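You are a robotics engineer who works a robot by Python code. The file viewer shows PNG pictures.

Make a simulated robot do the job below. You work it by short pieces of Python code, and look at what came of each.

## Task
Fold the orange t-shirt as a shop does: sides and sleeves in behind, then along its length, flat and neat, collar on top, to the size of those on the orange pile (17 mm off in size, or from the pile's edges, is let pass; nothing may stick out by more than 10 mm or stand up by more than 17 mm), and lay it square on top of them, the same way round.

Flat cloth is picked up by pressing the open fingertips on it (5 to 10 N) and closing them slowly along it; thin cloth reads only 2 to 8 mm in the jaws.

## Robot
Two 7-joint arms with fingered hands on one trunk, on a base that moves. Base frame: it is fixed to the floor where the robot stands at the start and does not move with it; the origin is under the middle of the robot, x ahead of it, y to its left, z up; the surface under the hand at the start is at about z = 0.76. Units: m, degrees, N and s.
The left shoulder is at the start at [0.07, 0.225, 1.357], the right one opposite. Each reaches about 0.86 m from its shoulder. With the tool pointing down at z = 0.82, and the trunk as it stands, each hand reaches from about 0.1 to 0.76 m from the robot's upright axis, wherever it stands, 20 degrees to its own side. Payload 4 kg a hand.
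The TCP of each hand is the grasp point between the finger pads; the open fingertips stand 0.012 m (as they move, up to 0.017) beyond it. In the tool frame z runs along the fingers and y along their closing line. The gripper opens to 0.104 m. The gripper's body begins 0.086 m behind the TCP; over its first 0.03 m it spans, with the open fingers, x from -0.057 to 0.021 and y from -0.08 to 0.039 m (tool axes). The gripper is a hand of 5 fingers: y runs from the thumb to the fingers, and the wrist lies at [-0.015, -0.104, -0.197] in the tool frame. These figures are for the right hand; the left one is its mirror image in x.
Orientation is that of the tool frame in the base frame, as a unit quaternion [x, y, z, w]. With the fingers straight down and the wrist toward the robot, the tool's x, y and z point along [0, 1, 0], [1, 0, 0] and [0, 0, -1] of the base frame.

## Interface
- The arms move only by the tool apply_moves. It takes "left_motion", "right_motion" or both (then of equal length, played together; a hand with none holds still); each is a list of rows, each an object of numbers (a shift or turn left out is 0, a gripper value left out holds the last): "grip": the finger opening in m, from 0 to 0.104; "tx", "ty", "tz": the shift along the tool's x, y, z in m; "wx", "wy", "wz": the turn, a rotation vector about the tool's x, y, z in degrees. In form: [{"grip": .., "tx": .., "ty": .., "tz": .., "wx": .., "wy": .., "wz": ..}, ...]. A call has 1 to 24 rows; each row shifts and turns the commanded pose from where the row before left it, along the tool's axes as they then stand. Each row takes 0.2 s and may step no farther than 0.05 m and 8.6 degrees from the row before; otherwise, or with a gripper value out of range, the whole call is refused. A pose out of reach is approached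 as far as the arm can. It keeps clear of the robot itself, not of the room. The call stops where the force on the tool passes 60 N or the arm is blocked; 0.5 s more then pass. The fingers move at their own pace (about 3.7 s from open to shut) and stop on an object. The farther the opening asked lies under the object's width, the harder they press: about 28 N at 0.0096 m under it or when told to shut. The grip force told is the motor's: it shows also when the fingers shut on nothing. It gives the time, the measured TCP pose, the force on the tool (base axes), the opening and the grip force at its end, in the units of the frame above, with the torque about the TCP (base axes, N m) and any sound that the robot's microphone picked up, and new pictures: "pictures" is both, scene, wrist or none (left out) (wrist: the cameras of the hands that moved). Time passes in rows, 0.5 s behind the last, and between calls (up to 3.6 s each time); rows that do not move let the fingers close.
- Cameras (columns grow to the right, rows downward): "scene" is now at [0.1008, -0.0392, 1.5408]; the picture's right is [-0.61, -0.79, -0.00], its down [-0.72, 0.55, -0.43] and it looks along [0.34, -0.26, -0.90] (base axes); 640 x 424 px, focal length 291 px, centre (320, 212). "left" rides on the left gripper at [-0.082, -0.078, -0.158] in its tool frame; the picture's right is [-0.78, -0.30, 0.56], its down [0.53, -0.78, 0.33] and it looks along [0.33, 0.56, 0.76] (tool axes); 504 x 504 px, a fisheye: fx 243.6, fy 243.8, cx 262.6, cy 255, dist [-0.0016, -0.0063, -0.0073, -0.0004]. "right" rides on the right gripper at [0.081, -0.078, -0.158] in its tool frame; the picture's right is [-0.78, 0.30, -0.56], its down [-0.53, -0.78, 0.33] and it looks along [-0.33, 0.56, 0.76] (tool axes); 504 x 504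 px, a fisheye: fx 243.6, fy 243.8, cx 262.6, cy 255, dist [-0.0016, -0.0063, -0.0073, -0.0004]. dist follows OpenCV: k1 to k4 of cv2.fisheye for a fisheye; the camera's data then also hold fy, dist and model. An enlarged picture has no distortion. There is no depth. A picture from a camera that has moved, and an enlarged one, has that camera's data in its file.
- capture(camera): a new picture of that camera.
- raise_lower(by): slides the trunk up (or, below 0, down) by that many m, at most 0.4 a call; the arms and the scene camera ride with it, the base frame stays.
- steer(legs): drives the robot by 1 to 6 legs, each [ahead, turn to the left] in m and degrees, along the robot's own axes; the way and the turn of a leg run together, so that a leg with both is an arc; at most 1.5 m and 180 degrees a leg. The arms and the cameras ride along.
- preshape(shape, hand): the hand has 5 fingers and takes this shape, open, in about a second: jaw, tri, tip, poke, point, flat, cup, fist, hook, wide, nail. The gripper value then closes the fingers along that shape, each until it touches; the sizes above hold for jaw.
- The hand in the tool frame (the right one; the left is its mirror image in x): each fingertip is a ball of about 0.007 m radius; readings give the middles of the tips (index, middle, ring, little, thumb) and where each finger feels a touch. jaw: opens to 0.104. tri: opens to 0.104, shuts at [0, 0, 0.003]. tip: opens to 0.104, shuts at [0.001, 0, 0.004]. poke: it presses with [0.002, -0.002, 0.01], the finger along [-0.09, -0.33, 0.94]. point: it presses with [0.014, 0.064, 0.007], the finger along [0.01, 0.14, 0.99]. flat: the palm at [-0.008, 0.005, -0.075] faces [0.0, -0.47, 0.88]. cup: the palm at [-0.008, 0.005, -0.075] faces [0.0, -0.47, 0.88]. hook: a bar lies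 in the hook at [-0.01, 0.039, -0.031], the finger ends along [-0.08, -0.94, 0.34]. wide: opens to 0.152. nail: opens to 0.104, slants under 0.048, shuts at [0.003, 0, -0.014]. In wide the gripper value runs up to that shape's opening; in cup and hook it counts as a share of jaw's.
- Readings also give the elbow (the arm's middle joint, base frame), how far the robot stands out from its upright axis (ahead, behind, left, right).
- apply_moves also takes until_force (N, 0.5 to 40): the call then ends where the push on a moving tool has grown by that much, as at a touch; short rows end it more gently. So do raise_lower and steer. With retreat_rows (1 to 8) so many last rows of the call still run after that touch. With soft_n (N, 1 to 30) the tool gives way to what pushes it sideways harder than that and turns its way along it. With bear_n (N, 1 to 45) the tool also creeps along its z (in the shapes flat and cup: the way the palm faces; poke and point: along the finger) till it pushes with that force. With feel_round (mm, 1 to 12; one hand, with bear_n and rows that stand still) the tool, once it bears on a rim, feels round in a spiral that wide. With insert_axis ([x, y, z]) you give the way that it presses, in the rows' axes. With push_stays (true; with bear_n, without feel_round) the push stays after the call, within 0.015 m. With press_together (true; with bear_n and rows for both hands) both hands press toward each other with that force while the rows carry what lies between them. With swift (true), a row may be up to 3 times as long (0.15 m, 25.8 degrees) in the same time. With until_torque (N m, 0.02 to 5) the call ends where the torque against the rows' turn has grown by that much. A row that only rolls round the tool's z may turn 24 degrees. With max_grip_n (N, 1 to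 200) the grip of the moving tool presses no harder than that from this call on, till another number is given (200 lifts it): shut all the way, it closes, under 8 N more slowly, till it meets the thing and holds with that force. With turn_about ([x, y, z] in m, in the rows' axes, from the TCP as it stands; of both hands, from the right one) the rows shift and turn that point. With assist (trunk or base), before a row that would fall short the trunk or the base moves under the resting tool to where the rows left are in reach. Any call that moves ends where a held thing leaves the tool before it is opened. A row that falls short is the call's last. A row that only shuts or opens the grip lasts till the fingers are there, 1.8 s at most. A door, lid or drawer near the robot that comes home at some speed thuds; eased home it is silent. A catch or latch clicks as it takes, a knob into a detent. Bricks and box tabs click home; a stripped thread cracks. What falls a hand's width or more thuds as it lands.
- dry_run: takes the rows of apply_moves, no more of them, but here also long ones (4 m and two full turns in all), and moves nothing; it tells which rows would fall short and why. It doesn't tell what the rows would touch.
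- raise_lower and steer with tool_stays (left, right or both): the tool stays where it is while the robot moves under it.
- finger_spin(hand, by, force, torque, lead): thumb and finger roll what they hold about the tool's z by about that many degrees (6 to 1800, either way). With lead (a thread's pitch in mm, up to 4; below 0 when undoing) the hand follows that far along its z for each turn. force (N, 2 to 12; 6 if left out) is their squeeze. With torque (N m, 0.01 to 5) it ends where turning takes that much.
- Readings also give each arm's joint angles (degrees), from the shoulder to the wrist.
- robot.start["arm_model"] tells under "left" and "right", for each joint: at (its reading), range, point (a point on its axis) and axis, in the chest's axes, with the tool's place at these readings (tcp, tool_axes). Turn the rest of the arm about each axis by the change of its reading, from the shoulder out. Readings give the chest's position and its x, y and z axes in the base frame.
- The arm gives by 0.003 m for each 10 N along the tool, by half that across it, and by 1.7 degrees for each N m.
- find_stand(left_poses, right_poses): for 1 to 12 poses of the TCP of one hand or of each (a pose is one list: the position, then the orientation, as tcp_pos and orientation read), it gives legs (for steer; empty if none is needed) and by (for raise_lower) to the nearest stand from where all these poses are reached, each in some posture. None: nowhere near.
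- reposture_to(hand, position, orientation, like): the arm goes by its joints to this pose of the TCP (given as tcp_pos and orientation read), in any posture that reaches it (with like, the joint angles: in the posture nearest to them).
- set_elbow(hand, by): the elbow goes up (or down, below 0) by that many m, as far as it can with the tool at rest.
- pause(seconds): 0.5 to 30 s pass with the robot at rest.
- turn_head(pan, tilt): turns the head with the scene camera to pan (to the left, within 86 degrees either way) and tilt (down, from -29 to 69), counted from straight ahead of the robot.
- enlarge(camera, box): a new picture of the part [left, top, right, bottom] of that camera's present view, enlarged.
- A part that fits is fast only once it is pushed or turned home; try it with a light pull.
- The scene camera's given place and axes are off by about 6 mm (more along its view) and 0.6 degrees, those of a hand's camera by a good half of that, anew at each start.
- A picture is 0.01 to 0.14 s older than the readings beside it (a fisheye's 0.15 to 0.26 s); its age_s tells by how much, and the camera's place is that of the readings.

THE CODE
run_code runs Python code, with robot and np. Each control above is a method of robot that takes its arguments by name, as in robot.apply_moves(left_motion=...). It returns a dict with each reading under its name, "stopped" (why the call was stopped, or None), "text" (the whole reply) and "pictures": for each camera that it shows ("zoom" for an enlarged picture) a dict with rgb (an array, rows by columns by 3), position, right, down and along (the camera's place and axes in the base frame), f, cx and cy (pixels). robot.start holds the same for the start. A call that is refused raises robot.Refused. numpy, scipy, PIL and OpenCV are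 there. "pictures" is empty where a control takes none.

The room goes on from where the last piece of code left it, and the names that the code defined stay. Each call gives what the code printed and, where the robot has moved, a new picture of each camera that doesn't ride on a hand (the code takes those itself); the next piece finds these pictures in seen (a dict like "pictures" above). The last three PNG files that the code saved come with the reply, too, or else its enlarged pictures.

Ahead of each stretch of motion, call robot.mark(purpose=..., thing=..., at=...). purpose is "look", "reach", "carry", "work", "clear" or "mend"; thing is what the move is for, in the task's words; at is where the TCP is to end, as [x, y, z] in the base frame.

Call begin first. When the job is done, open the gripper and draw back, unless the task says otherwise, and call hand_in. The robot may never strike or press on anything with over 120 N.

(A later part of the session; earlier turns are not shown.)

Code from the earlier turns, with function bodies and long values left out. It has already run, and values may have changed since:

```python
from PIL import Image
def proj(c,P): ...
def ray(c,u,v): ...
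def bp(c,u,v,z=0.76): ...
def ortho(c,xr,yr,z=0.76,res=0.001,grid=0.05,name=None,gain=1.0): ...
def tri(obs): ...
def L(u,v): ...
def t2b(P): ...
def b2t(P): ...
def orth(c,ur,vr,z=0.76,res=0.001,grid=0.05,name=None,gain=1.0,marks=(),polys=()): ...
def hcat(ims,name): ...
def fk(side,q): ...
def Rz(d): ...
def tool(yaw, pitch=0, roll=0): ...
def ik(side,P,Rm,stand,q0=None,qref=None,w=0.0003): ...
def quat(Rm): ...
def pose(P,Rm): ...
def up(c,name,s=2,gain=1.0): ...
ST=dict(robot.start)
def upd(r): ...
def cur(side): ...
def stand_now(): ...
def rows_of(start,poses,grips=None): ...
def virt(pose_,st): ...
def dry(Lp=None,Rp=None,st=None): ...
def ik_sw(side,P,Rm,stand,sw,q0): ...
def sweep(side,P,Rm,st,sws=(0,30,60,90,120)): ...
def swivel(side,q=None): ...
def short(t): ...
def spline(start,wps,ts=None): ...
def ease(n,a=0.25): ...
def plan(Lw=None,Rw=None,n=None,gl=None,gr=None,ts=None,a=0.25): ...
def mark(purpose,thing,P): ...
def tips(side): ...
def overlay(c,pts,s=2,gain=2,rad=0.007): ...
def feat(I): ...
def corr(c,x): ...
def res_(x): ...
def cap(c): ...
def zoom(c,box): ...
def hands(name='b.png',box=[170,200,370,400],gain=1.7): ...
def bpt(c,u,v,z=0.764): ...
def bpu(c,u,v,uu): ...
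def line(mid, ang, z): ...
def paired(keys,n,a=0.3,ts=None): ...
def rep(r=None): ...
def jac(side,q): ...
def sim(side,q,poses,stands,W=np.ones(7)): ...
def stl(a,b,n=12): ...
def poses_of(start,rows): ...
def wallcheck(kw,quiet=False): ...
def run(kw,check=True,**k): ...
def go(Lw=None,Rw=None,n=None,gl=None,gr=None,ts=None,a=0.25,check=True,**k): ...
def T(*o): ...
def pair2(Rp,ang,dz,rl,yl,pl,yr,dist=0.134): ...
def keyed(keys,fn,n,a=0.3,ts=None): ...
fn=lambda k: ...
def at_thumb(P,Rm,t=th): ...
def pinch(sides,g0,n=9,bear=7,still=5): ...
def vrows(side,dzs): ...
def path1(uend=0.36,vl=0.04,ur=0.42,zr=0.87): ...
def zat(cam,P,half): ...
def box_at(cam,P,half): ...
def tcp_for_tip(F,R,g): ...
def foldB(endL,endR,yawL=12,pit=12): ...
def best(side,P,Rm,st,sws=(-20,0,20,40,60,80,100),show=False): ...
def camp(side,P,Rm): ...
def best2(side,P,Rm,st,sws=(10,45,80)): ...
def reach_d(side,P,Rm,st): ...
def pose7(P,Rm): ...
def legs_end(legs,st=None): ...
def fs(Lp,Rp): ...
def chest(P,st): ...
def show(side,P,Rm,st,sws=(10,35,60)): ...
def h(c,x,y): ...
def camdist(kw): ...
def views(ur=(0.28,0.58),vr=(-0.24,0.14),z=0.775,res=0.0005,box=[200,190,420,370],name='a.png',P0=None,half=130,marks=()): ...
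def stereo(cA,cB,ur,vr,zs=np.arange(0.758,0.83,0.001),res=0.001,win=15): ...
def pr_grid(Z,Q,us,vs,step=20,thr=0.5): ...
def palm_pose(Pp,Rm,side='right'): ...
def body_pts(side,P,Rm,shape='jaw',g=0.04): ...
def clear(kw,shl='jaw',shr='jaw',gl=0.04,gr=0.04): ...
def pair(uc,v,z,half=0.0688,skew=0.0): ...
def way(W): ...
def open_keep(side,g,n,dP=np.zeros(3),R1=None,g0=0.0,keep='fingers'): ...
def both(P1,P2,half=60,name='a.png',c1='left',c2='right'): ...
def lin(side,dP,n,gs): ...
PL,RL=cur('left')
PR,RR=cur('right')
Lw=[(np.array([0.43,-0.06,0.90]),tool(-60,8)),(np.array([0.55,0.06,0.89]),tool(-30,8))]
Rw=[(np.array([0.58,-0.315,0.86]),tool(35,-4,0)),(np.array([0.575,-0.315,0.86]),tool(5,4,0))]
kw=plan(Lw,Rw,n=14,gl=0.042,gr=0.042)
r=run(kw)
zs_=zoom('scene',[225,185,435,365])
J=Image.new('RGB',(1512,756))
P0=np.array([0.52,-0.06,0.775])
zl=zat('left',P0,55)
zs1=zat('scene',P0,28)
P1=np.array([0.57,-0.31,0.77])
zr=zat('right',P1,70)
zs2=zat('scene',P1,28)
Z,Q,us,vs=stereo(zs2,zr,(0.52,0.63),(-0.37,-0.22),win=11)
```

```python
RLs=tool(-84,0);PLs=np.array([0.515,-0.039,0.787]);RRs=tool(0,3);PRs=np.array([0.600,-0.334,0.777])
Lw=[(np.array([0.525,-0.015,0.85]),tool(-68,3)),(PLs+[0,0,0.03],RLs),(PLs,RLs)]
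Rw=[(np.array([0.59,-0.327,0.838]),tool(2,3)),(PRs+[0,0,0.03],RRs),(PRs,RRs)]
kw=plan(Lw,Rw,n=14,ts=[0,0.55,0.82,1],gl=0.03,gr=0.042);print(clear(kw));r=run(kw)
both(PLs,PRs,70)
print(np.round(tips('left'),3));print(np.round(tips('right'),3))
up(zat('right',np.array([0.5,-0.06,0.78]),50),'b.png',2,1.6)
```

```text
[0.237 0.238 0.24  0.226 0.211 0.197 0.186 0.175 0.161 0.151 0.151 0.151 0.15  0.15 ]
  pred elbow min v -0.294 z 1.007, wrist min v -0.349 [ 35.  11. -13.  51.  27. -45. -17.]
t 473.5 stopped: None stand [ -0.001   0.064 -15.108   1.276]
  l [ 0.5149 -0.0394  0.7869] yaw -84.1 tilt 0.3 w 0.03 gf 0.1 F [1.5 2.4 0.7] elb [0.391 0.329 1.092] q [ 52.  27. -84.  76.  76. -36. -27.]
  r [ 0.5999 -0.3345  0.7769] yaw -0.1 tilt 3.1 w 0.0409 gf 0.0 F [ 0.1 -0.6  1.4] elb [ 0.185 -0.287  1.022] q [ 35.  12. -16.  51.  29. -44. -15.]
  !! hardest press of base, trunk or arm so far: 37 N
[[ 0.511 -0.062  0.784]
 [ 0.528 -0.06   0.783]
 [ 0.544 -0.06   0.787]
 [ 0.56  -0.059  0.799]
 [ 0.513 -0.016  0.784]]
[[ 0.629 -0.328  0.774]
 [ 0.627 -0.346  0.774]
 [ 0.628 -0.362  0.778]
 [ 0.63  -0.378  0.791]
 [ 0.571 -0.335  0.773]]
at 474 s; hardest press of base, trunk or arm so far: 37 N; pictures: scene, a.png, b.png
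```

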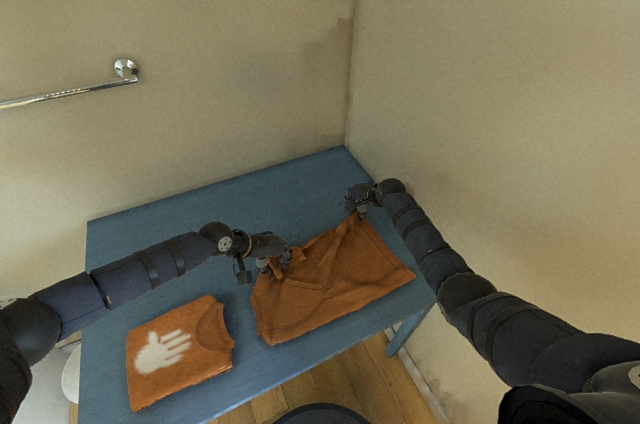

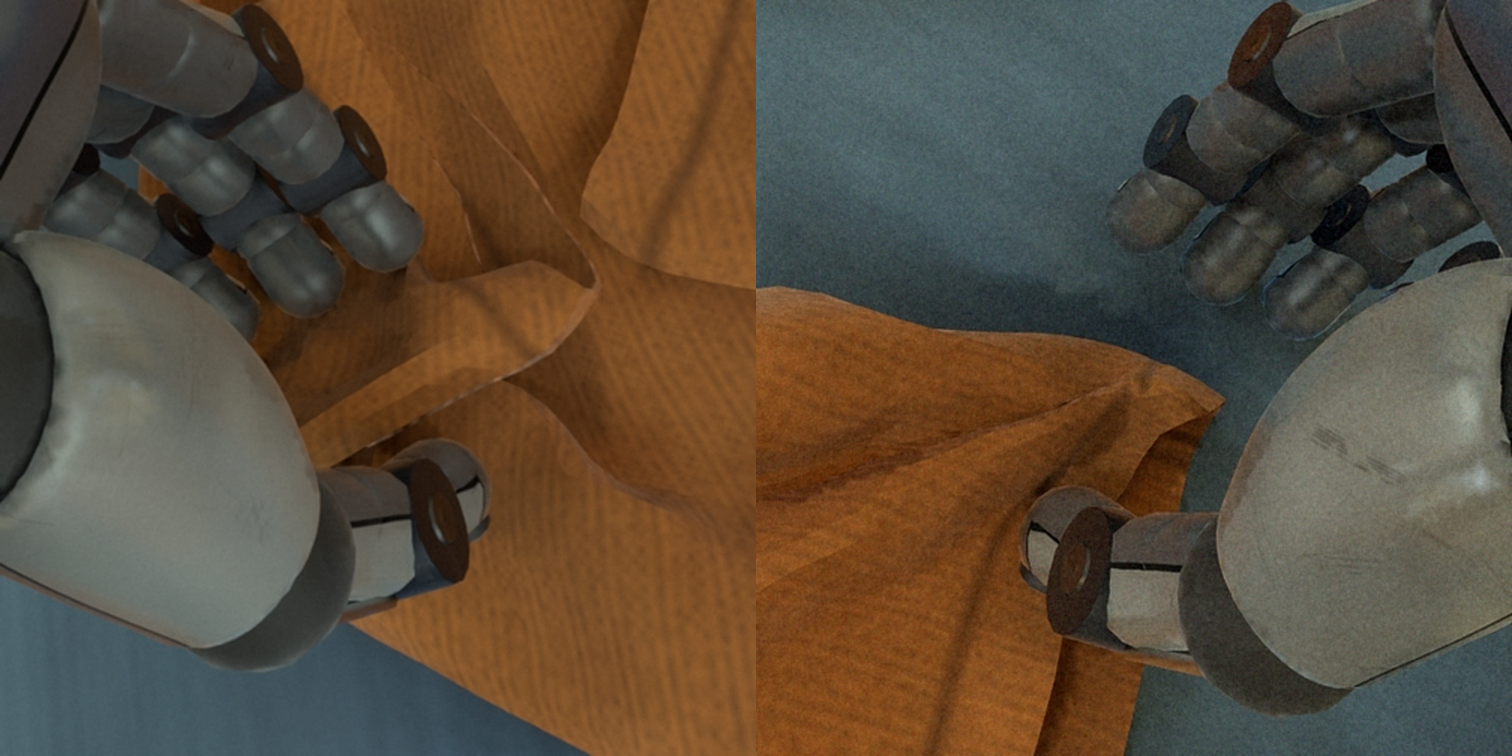

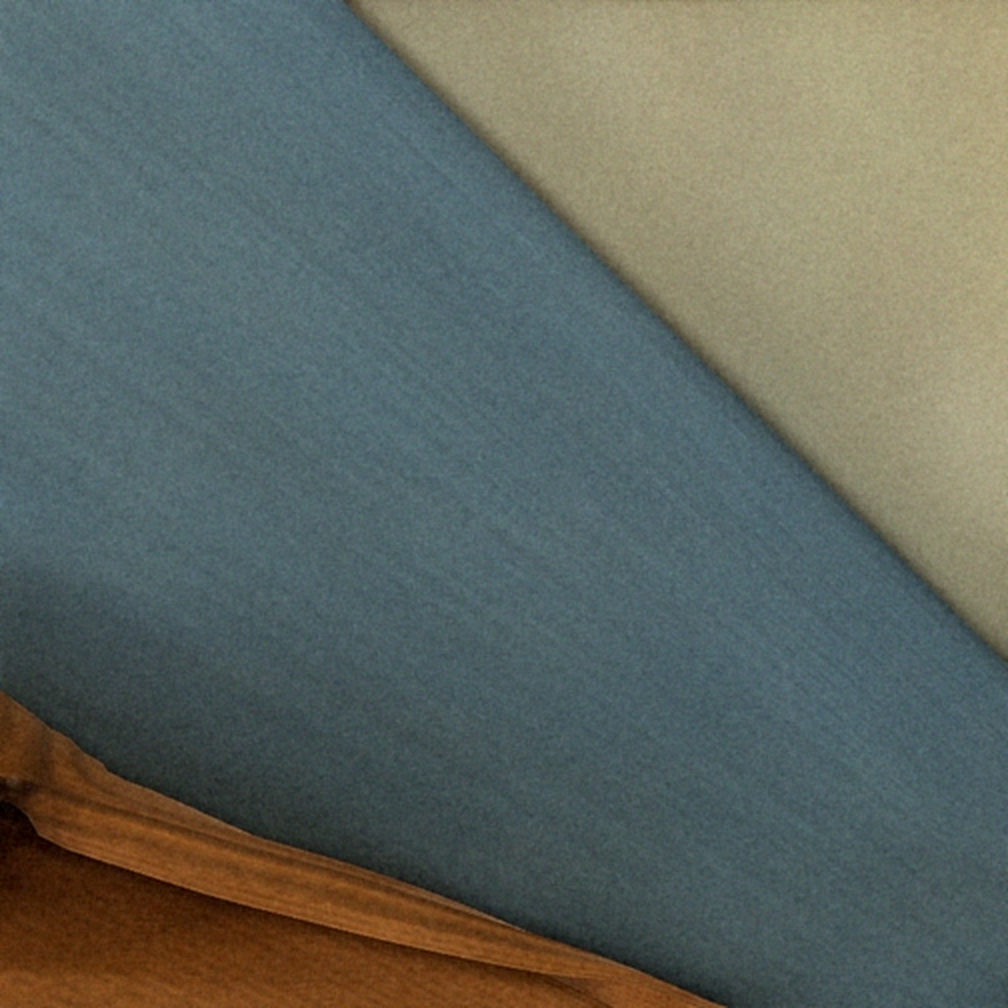

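```python
n=7;gs=np.linspace(0.03,0,n+1)[1:]
rows=[dict(grip=float(g),ty=-0.011/n) for g in gs]+[dict(grip=0.0)]*3
r=robot.apply_moves(left_motion=rows);rep(r)
if r['stopped']:r=robot.apply_moves(left_motion=[dict(grip=0.0)]*3);rep(r)
def pinch2(sides,g0,shift,n=9,bear=7,still=4):
    kw={}
    for s in sides:
        kw[s+'_motion']=[dict(grip=g0)]*still+[dict(grip=float(g),ty=shift[s]/n) for g in np.linspace(g0,0,n+1)[1:]]+[dict(grip=0.0)]*2
    r=robot.apply_moves(**kw,bear_n=bear);rep(r)
    if r['stopped']:
        r=robot.apply_moves(**{s+'_motion':[dict(grip=0.0)]*4 for s in sides},bear_n=bear);rep(r)
    for s in sides:print('  ',s,ST[s+'_fingertips'])
pinch2(['right'],0.042,{'right':-0.015})
both(cur('left')[0],cur('right')[0],70)
```

```text
t 476.0 stopped: None stand [ -0.001   0.064 -15.108   1.276]
  l [ 0.5142 -0.0289  0.7872] yaw -84.1 tilt 0.3 w 0.0034 gf 28.4 F [0.7 2.1 1.4] elb [0.39  0.339 1.093] q [ 52.  29. -84.  78.  76. -36. -28.]
  r [ 0.6001 -0.3345  0.777 ] yaw -0.1 tilt 3.1 w 0.0409 gf 0.1 F [-0.1 -0.3  1.6] elb [ 0.186 -0.287  1.022] q [ 35.  12. -16.  51.  29. -44. -15.]
  !! hardest press of base, trunk or arm so far: 37 N
t 479.5 stopped: None stand [ -0.002   0.064 -15.131   1.276]
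  l [ 0.5134 -0.029   0.7876] yaw -84.1 tilt 0.3 w 0.0 gf 28.4 F [1.8 1.8 1.2] elb [0.39  0.339 1.093] q [ 52.  29. -84.  78.  76. -36. -28.]
  r [ 0.5878 -0.3352  0.7725] yaw -0.1 tilt 3.9 w 0.0045 gf 27.6 F [ 1.3 -2.6  9.3] elb [ 0.17  -0.288  1.013] q [ 32.  13. -16.  55.  29. -44. -14.]
  !! hardest press of base, trunk or arm so far: 37 N
   right [[0.0086, 0.0116, 0.0042], [-0.0109, 0.0066, 0.0019], [-0.0279, 0.0047, -0.0003], [-0.0428, 0.0071, -0.0122], [0.0006, 0.0003, -0.001]]
at 480 s; hardest press of base, trunk or arm so far: 37 N; pictures: scene, a.png
```

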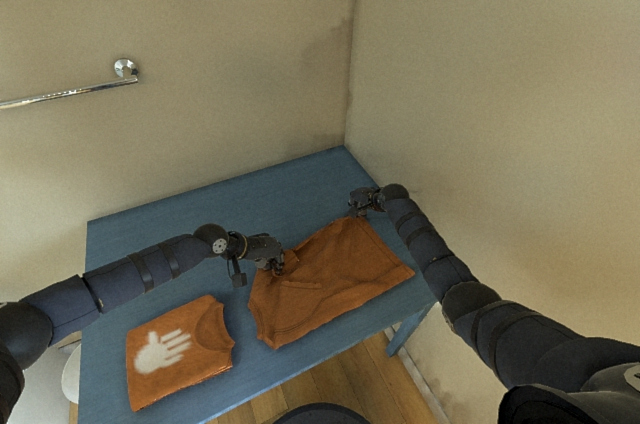

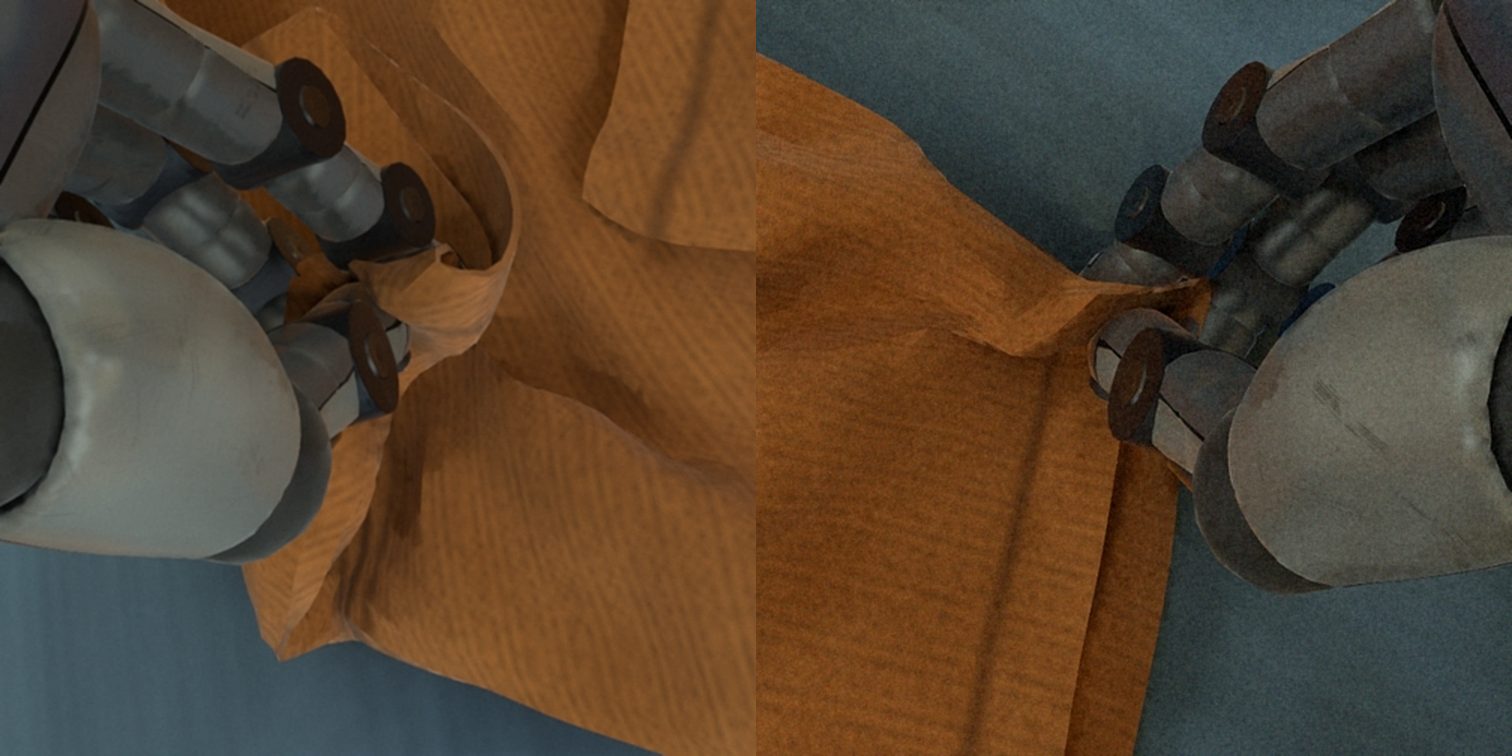

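```python
mark('work','far side and sleeve of the orange t-shirt, folded in again',np.array([0.385,-0.045,0.79]))
Lw=[(np.array([0.51,-0.026,0.812]),tool(-84,0)),(np.array([0.478,-0.026,0.828]),tool(-84,0))]
Rw=[(np.array([0.583,-0.338,0.80]),tool(0,4)),(np.array([0.555,-0.342,0.822]),tool(0,6))]
r=go(Lw,Rw,n=7,gl=0.0,gr=0.0)
def ov(name='a.png',z=0.768,ur=(0.27,0.64),vr=(-0.42,0.12),box=[225,185,435,365],marks=()):
    c=zoom('scene',box);orth(c,ur,vr,z=z,res=0.0005,grid=0.02,gain=1.25,name=name,marks=marks);return c
zs_=ov()
J=Image.new('RGB',(1512,756));J.paste(up(cap('left'),None,1.5,1.2),(0,0));J.paste(up(cap('right'),None,1.5,1.3),(756,0));J.save('c.png')
```

```text
pred elbow min v -0.307 z 0.998, wrist min v -0.357 [ 25.  18. -13.  74.  29. -53. -10.]
t 481.6 stopped: None stand [ -0.      0.064 -15.111   1.276]
  l [ 0.4788 -0.0255  0.8274] yaw -84.1 tilt 0.4 w 0.0 gf 28.2 F [0.9 0.3 0.1] elb [0.39  0.365 1.106] q [ 53.  34. -84.  92.  67. -41. -13.]
  r [ 0.5536 -0.3411  0.8165] yaw 0.2 tilt 5.1 w 0.0 gf 27.8 F [ 0.3  0.6 -0.3] elb [ 0.125 -0.307  0.998] q [ 24.  18. -14.  74.  29. -53. -10.]
  !! hardest press of base, trunk or arm so far: 37 N
at 482 s; hardest press of base, trunk or arm so far: 37 N; pictures: scene, a.png, c.png
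```

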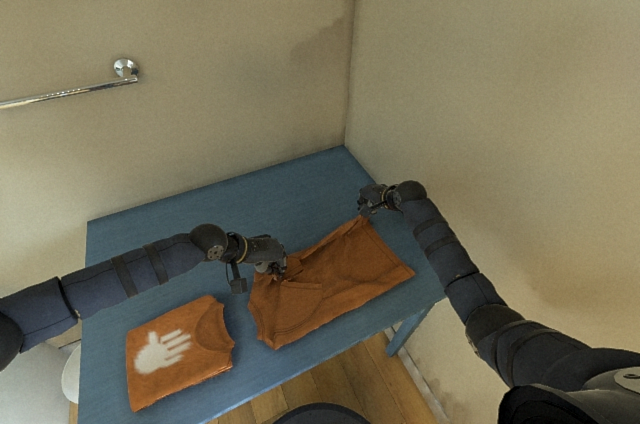

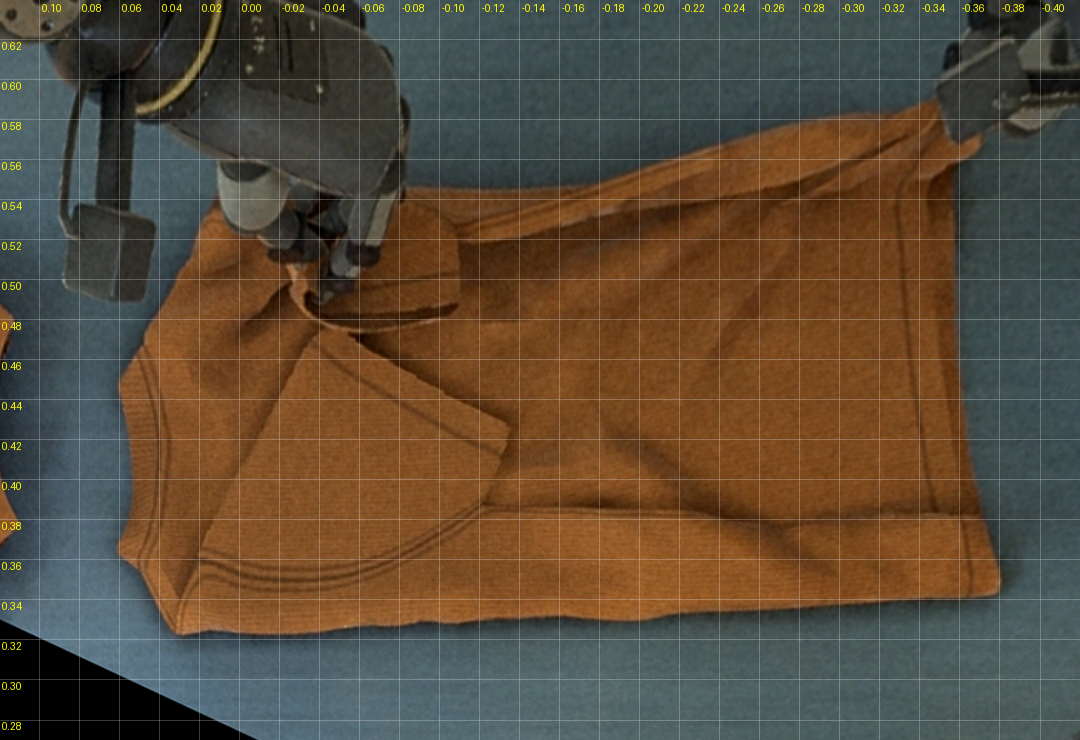

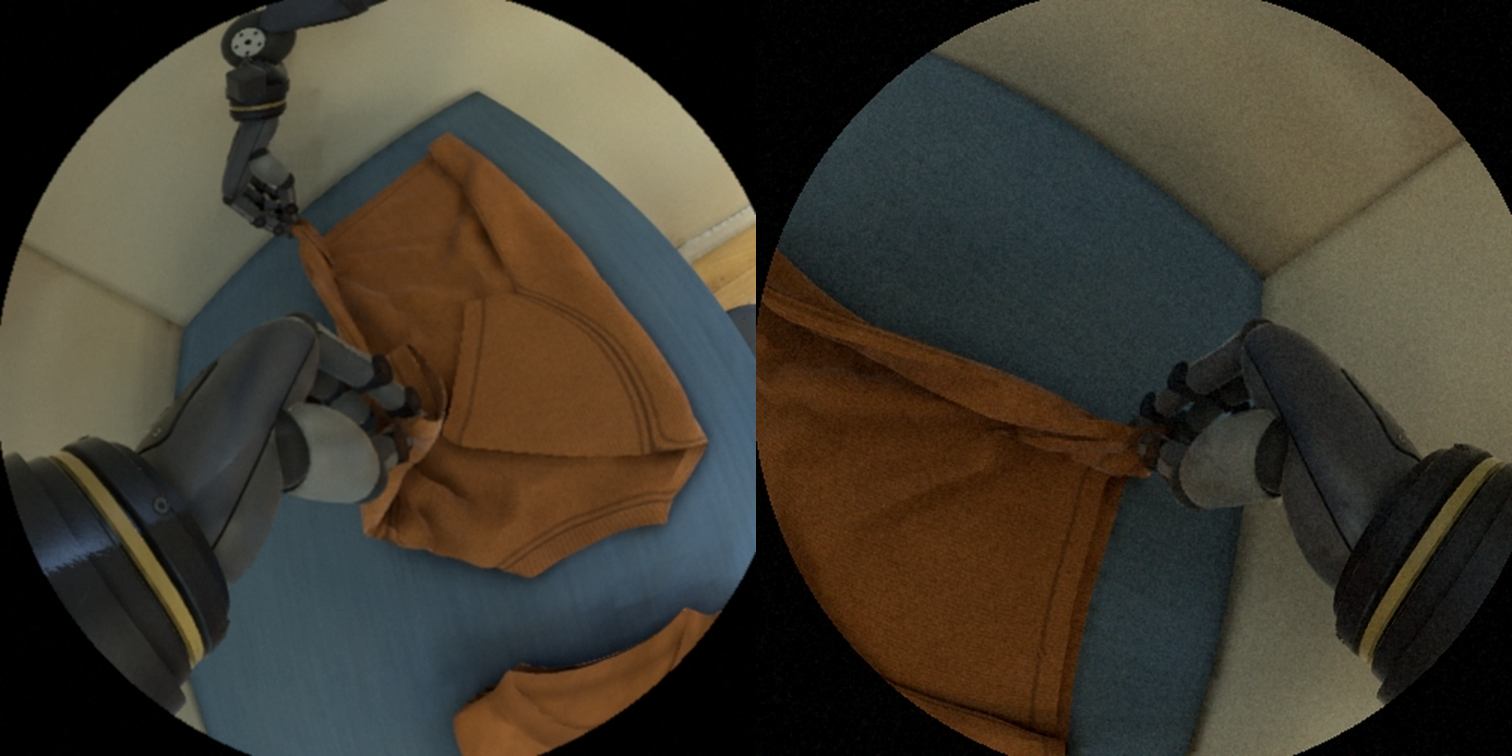

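```python
up(zat('left',np.array([0.48,-0.02,0.79]),80),'a.png',2,1.5)
up(zat('scene',np.array([0.48,-0.03,0.79]),30),'b.png',2,1.3)
up(zat('right',np.array([0.5,-0.1,0.79]),45),'c.png',2,1.8)
```

```text
at 482 s; hardest press of base, trunk or arm so far: 37 N; pictures: a.png, b.png, c.png
```

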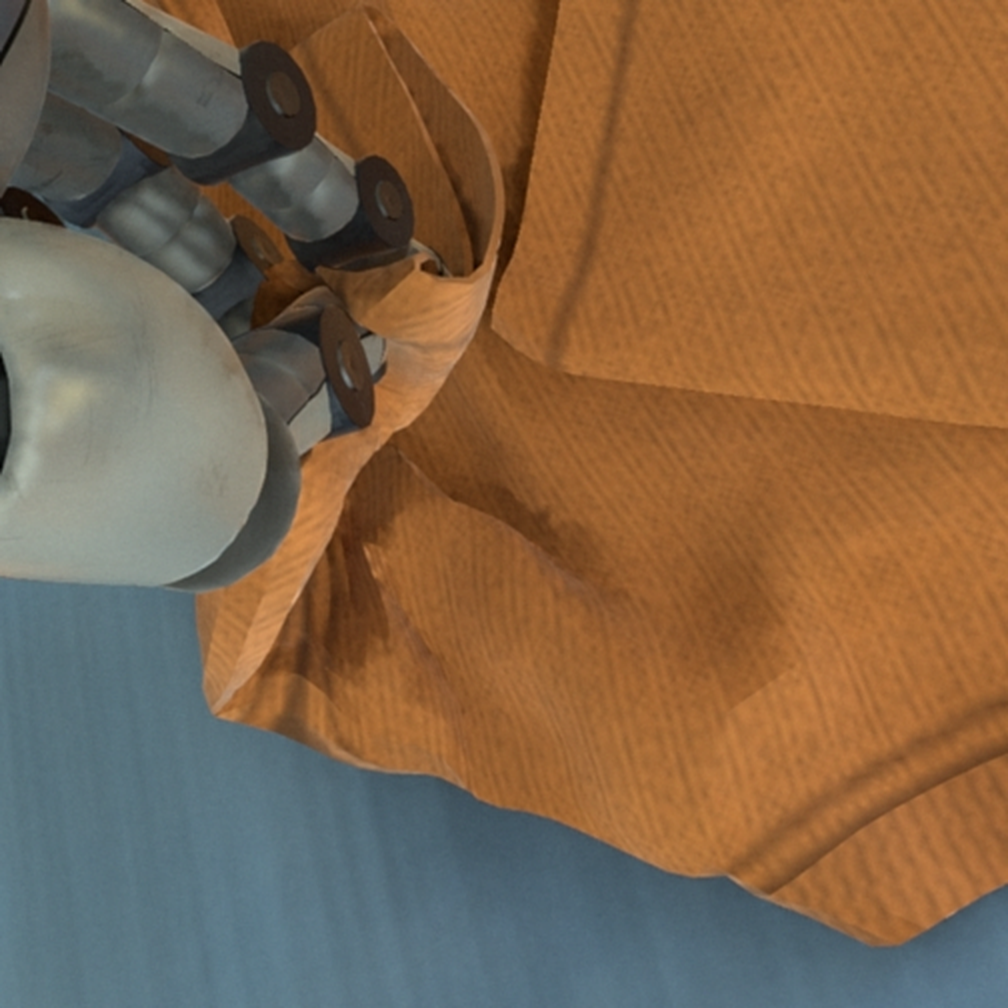

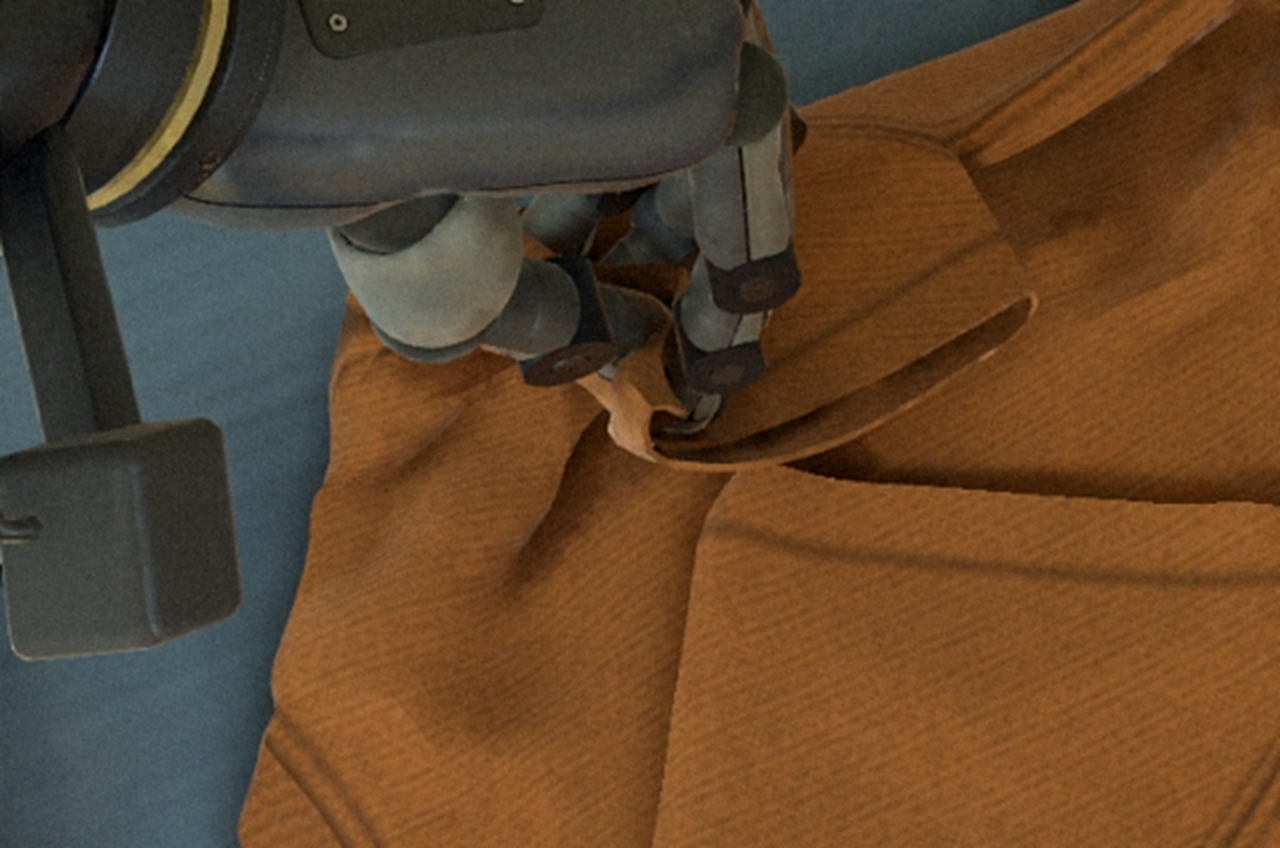

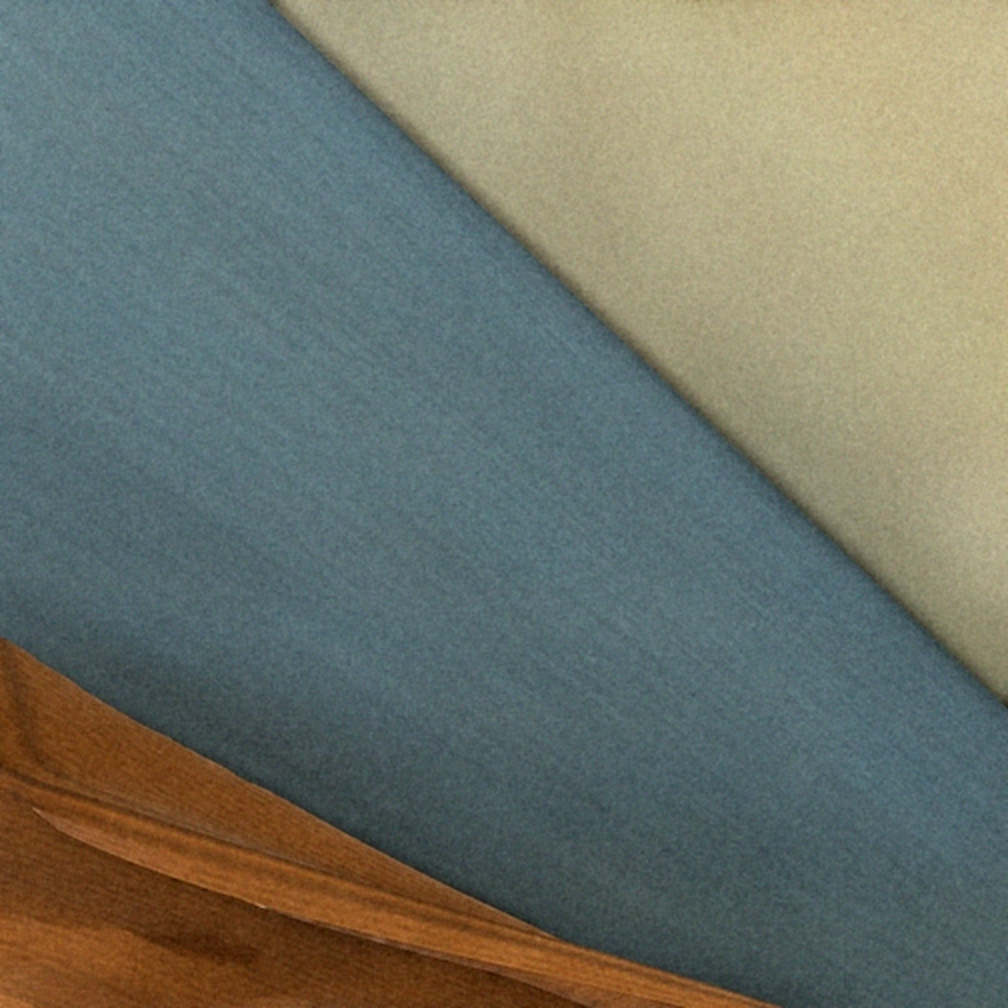

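```python
Lw=[(np.array([0.492,-0.026,0.852]),tool(-84,0)),(np.array([0.50,-0.03,0.882]),tool(-84,0))]
Rw=[(np.array([0.54,-0.343,0.83]),tool(1,7)),(np.array([0.522,-0.346,0.838]),tool(2,8))]
r=go(Lw,Rw,n=6,gl=0.0,gr=0.0)
zs_=ov()
J=Image.new('RGB',(1512,756));J.paste(up(cap('left'),None,1.5,1.2),(0,0));J.paste(up(cap('right'),None,1.5,1.3),(756,0));J.save('c.png')
up(zat('left',np.array([0.47,-0.02,0.80]),80),'b.png',2,1.5)
```

```text
pred elbow min v -0.320 z 0.991, wrist min v -0.366 [ 18.  23. -11.  84.  33. -54. -11.]
t 483.7 stopped: None stand [ -0.      0.064 -15.108   1.276]
  l [ 0.4999 -0.0295  0.8818] yaw -84.1 tilt 0.4 w 0.0 gf 28.0 F [ 0.5 -0.   0.6] elb [0.405 0.366 1.132] q [ 59.  35. -82.  94.  71. -46. -13.]
  r [ 0.5215 -0.346   0.8369] yaw 1.9 tilt 8.0 w 0.0 gf 28.6 F [1.2 0.1 0. ] elb [ 0.085 -0.32   0.991] q [ 18.  23. -11.  85.  32. -54. -11.]
  !! hardest press of base, trunk or arm so far: 37 N
at 484 s; hardest press of base, trunk or arm so far: 37 N; pictures: scene, a.png, c.png, b.png
```

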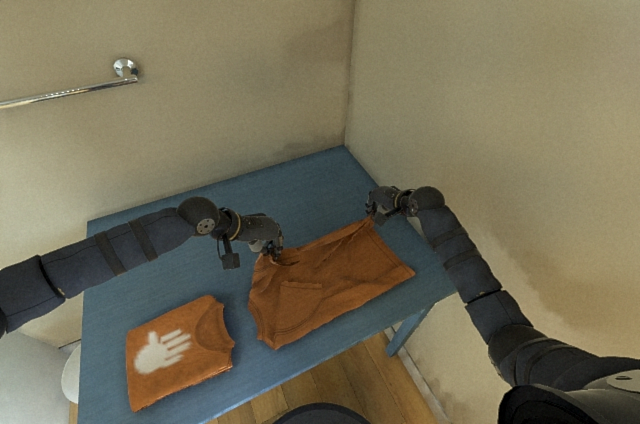

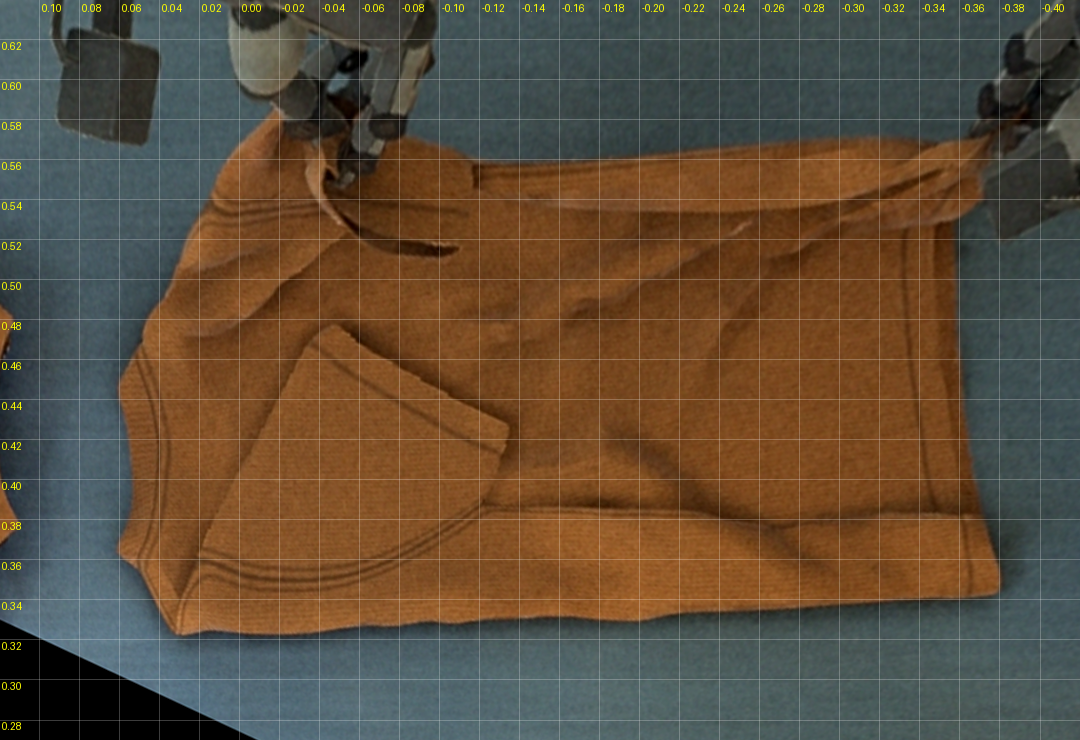

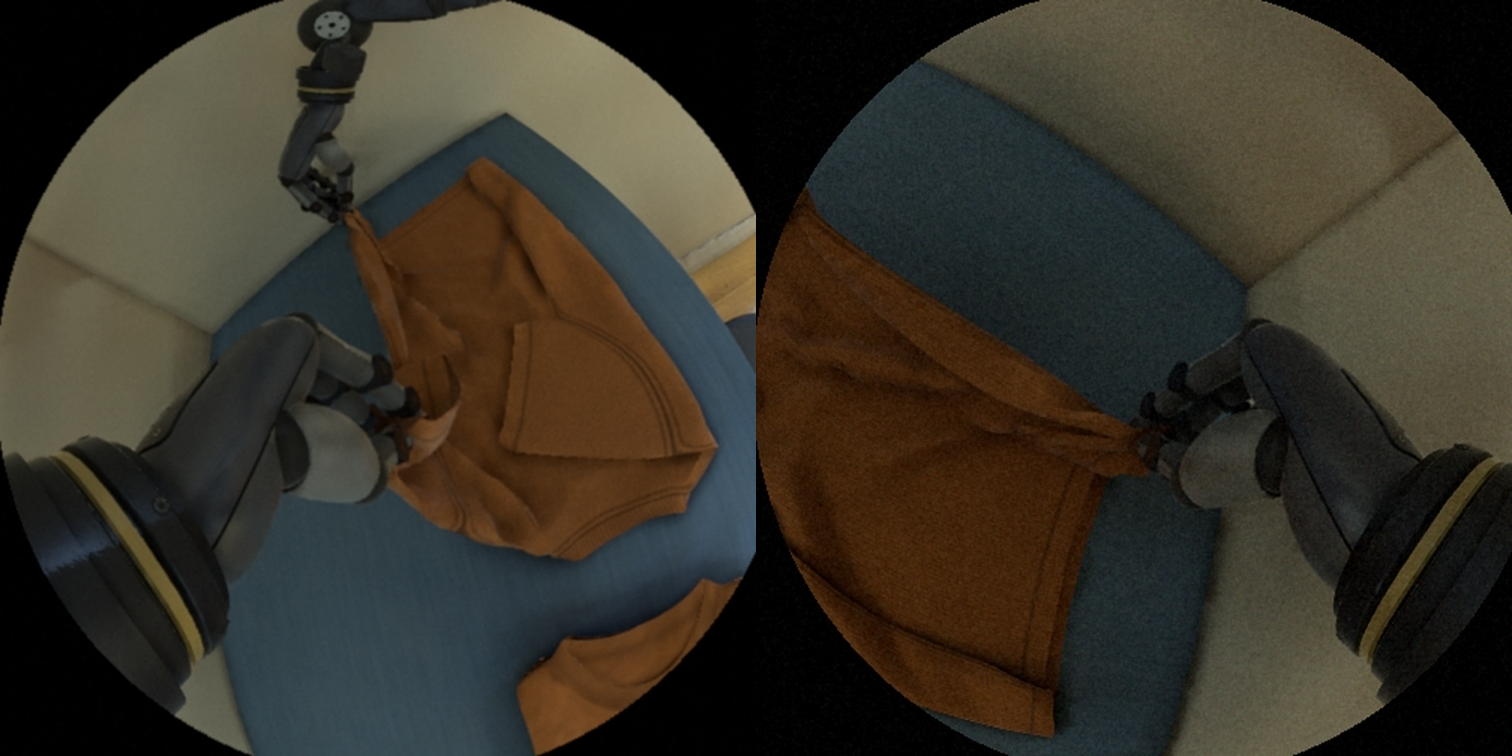

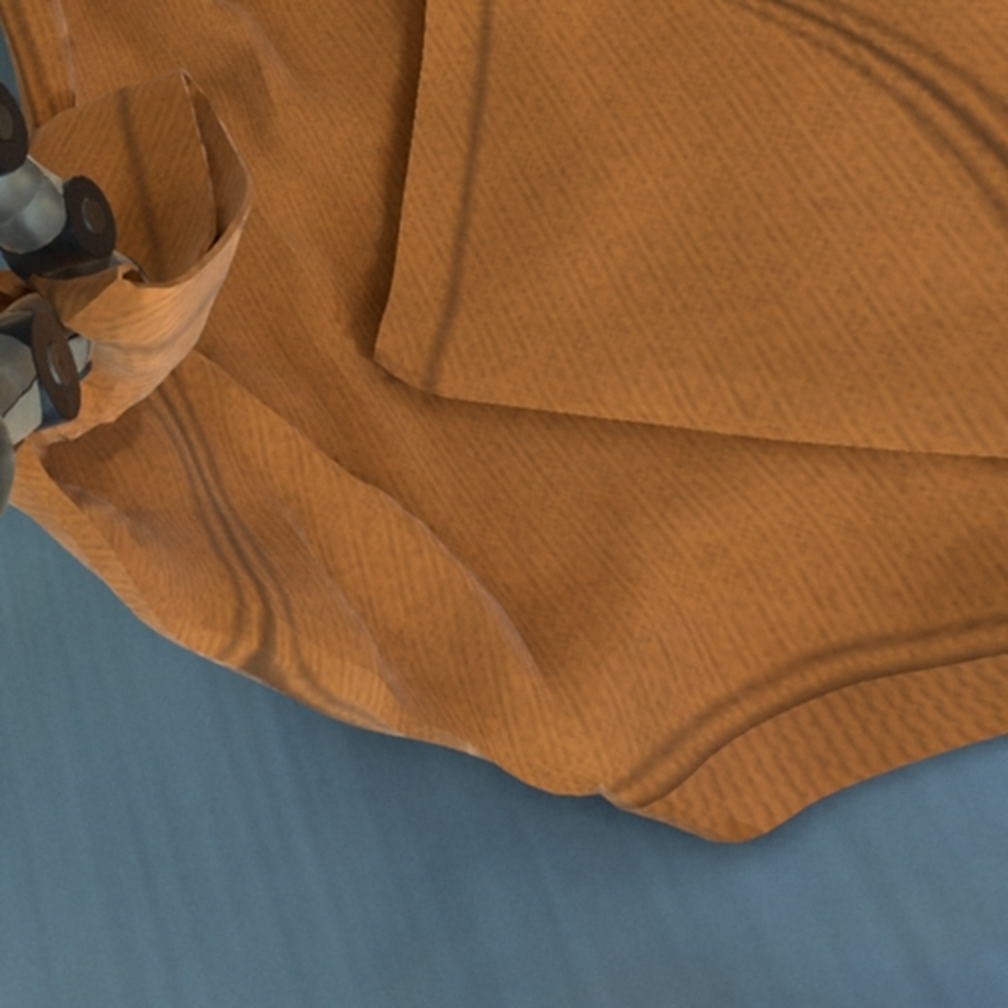

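```python
Lw=[(np.array([0.462,-0.032,0.872]),tool(-84,0)),(np.array([0.425,-0.036,0.845]),tool(-84,0)),(np.array([0.402,-0.04,0.812]),tool(-84,0))]
Rw=[(np.array([0.505,-0.347,0.83]),tool(3,10)),(np.array([0.487,-0.348,0.816]),tool(3,12)),(np.array([0.475,-0.348,0.80]),tool(3,14))]
r=go(Lw,Rw,n=9,gl=0.0,gr=0.0)
zs_=ov(z=0.772)
J=Image.new('RGB',(1512,756));J.paste(up(cap('left'),None,1.5,1.2),(0,0));J.paste(up(cap('right'),None,1.5,1.3),(756,0));J.save('c.png')
orth(cap('right'),(0.27,0.64),(-0.42,0.12),z=0.772,res=0.0005,grid=0.02,gain=1.7,name='b.png')
```

```text
pred elbow min v -0.323 z 0.980, wrist min v -0.371 [  6.  25.  -9.  88.  39. -41. -17.]
t 486.4 stopped: None stand [ -0.001   0.064 -15.108   1.276]
  l [ 0.4019 -0.0407  0.8125] yaw -83.7 tilt 0.3 w 0.0 gf 28.3 F [0.2 0.1 2. ] elb [0.369 0.367 1.079] q [ 46.  33. -85. 102.  48. -42.   4.]
  r [ 0.4754 -0.3484  0.8011] yaw 3.3 tilt 14.0 w 0.0 gf 27.8 F [ 1.1 -0.   1.6] elb [ 0.021 -0.32   0.981] q [  6.  26.  -9.  89.  39. -41. -17.]
  !! hardest press of base, trunk or arm so far: 37 N
at 488 s; hardest press of base, trunk or arm so far: 37 N; pictures: scene, a.png, c.png, b.png
```

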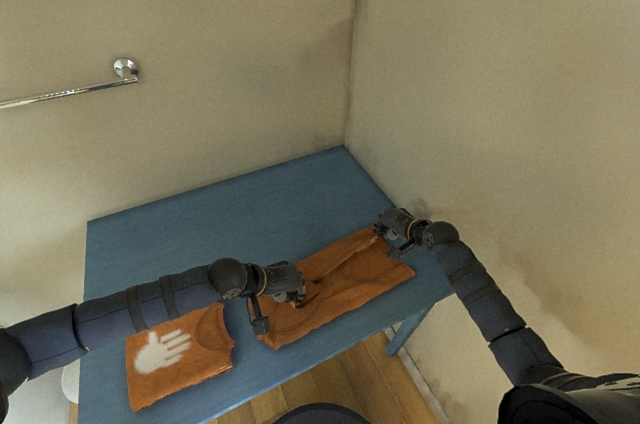

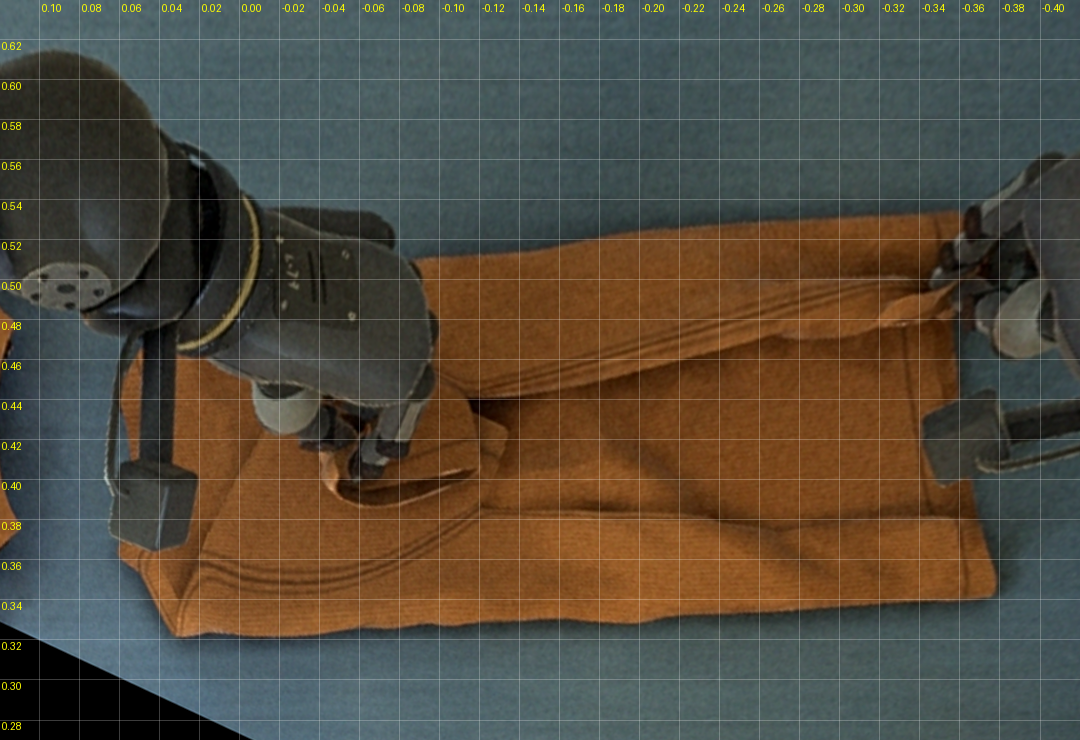

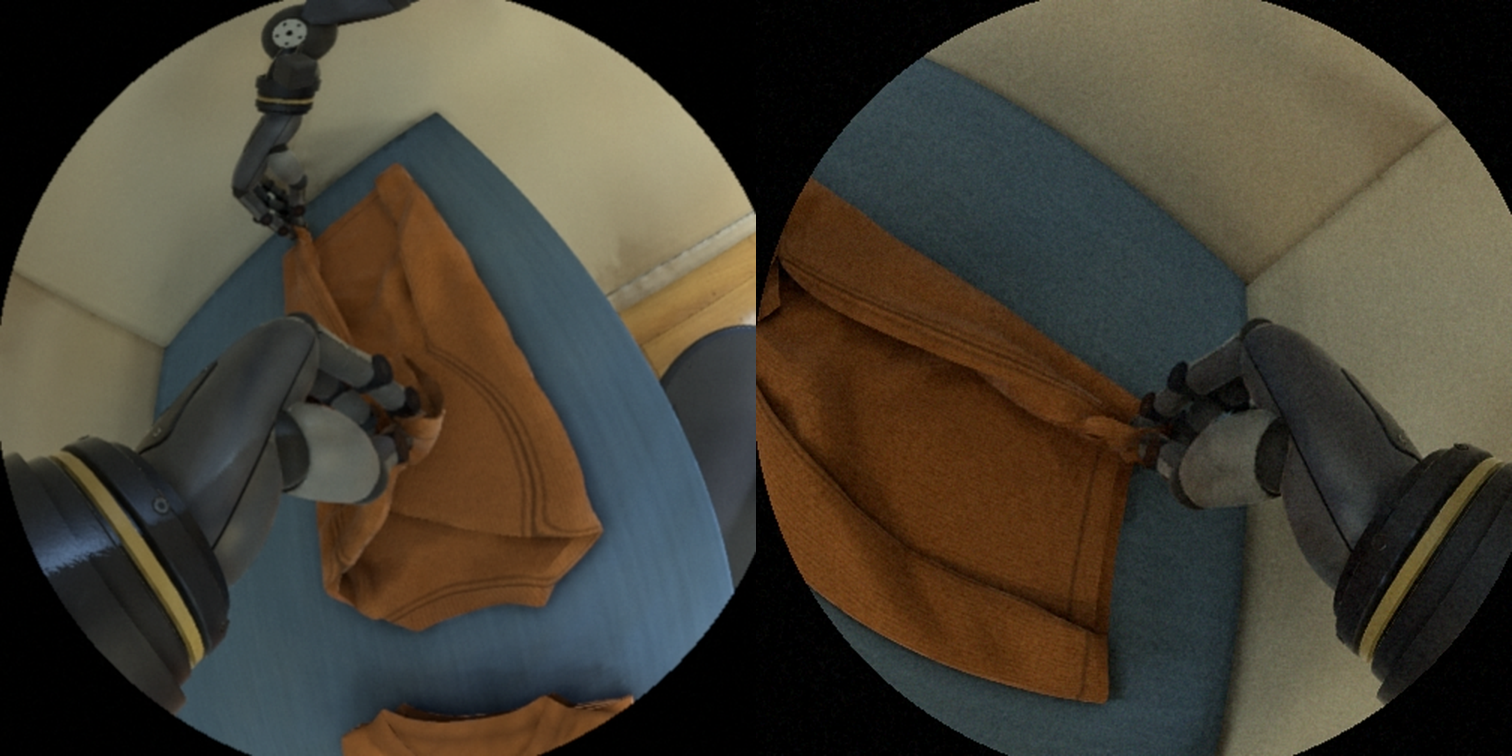

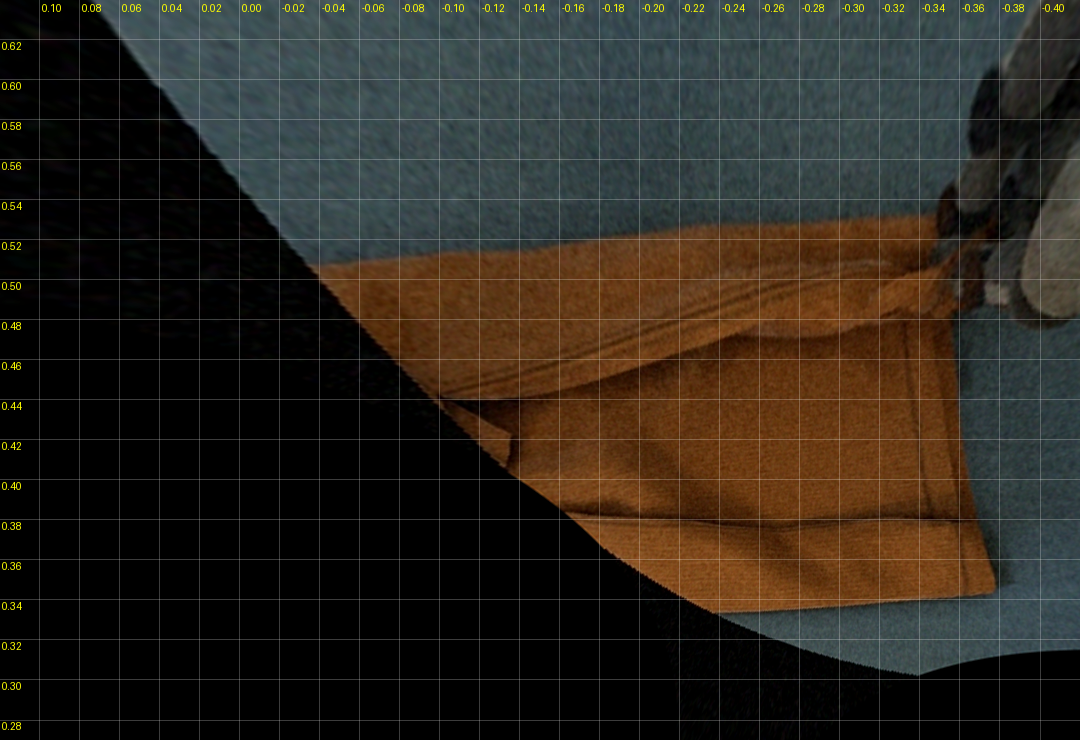

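```python
Lw=[(np.array([0.378,-0.045,0.800]),tool(-84,0))]
Rw=[(np.array([0.432,-0.350,0.792]),tool(3,14))]
r=go(Lw,Rw,n=6,gl=0.0,gr=0.0)
zs_=ov(z=0.772)
orth(cap('left'),(0.27,0.64),(-0.42,0.12),z=0.772,res=0.0005,grid=0.02,gain=1.3,name='b.png')
J=Image.new('RGB',(1512,756));J.paste(up(cap('left'),None,1.5,1.2),(0,0));J.paste(up(cap('right'),None,1.5,1.3),(756,0));J.save('c.png')
```

```text
pred elbow min v -0.323 z 0.981, wrist min v -0.373 [ -2.  28.  -7.  94.  41. -39. -17.]
t 489.1 stopped: None stand [ -0.001   0.064 -15.108   1.276]
  l [ 0.3779 -0.0454  0.8001] yaw -84.1 tilt 0.5 w 0.0 gf 27.9 F [1.2 1.9 0.9] elb [0.361 0.363 1.066] q [ 43.  32. -85. 103.  43. -43.   6.]
  r [ 0.4318 -0.3498  0.7911] yaw 3.1 tilt 14.2 w 0.0 gf 27.4 F [ 1.4 -0.3  1.7] elb [-0.022 -0.325  0.984] q [ -2.  28.  -7.  94.  41. -38. -17.]
  !! hardest press of base, trunk or arm so far: 37 N
at 490 s; hardest press of base, trunk or arm so far: 37 N; pictures: scene, a.png, b.png, c.png
```

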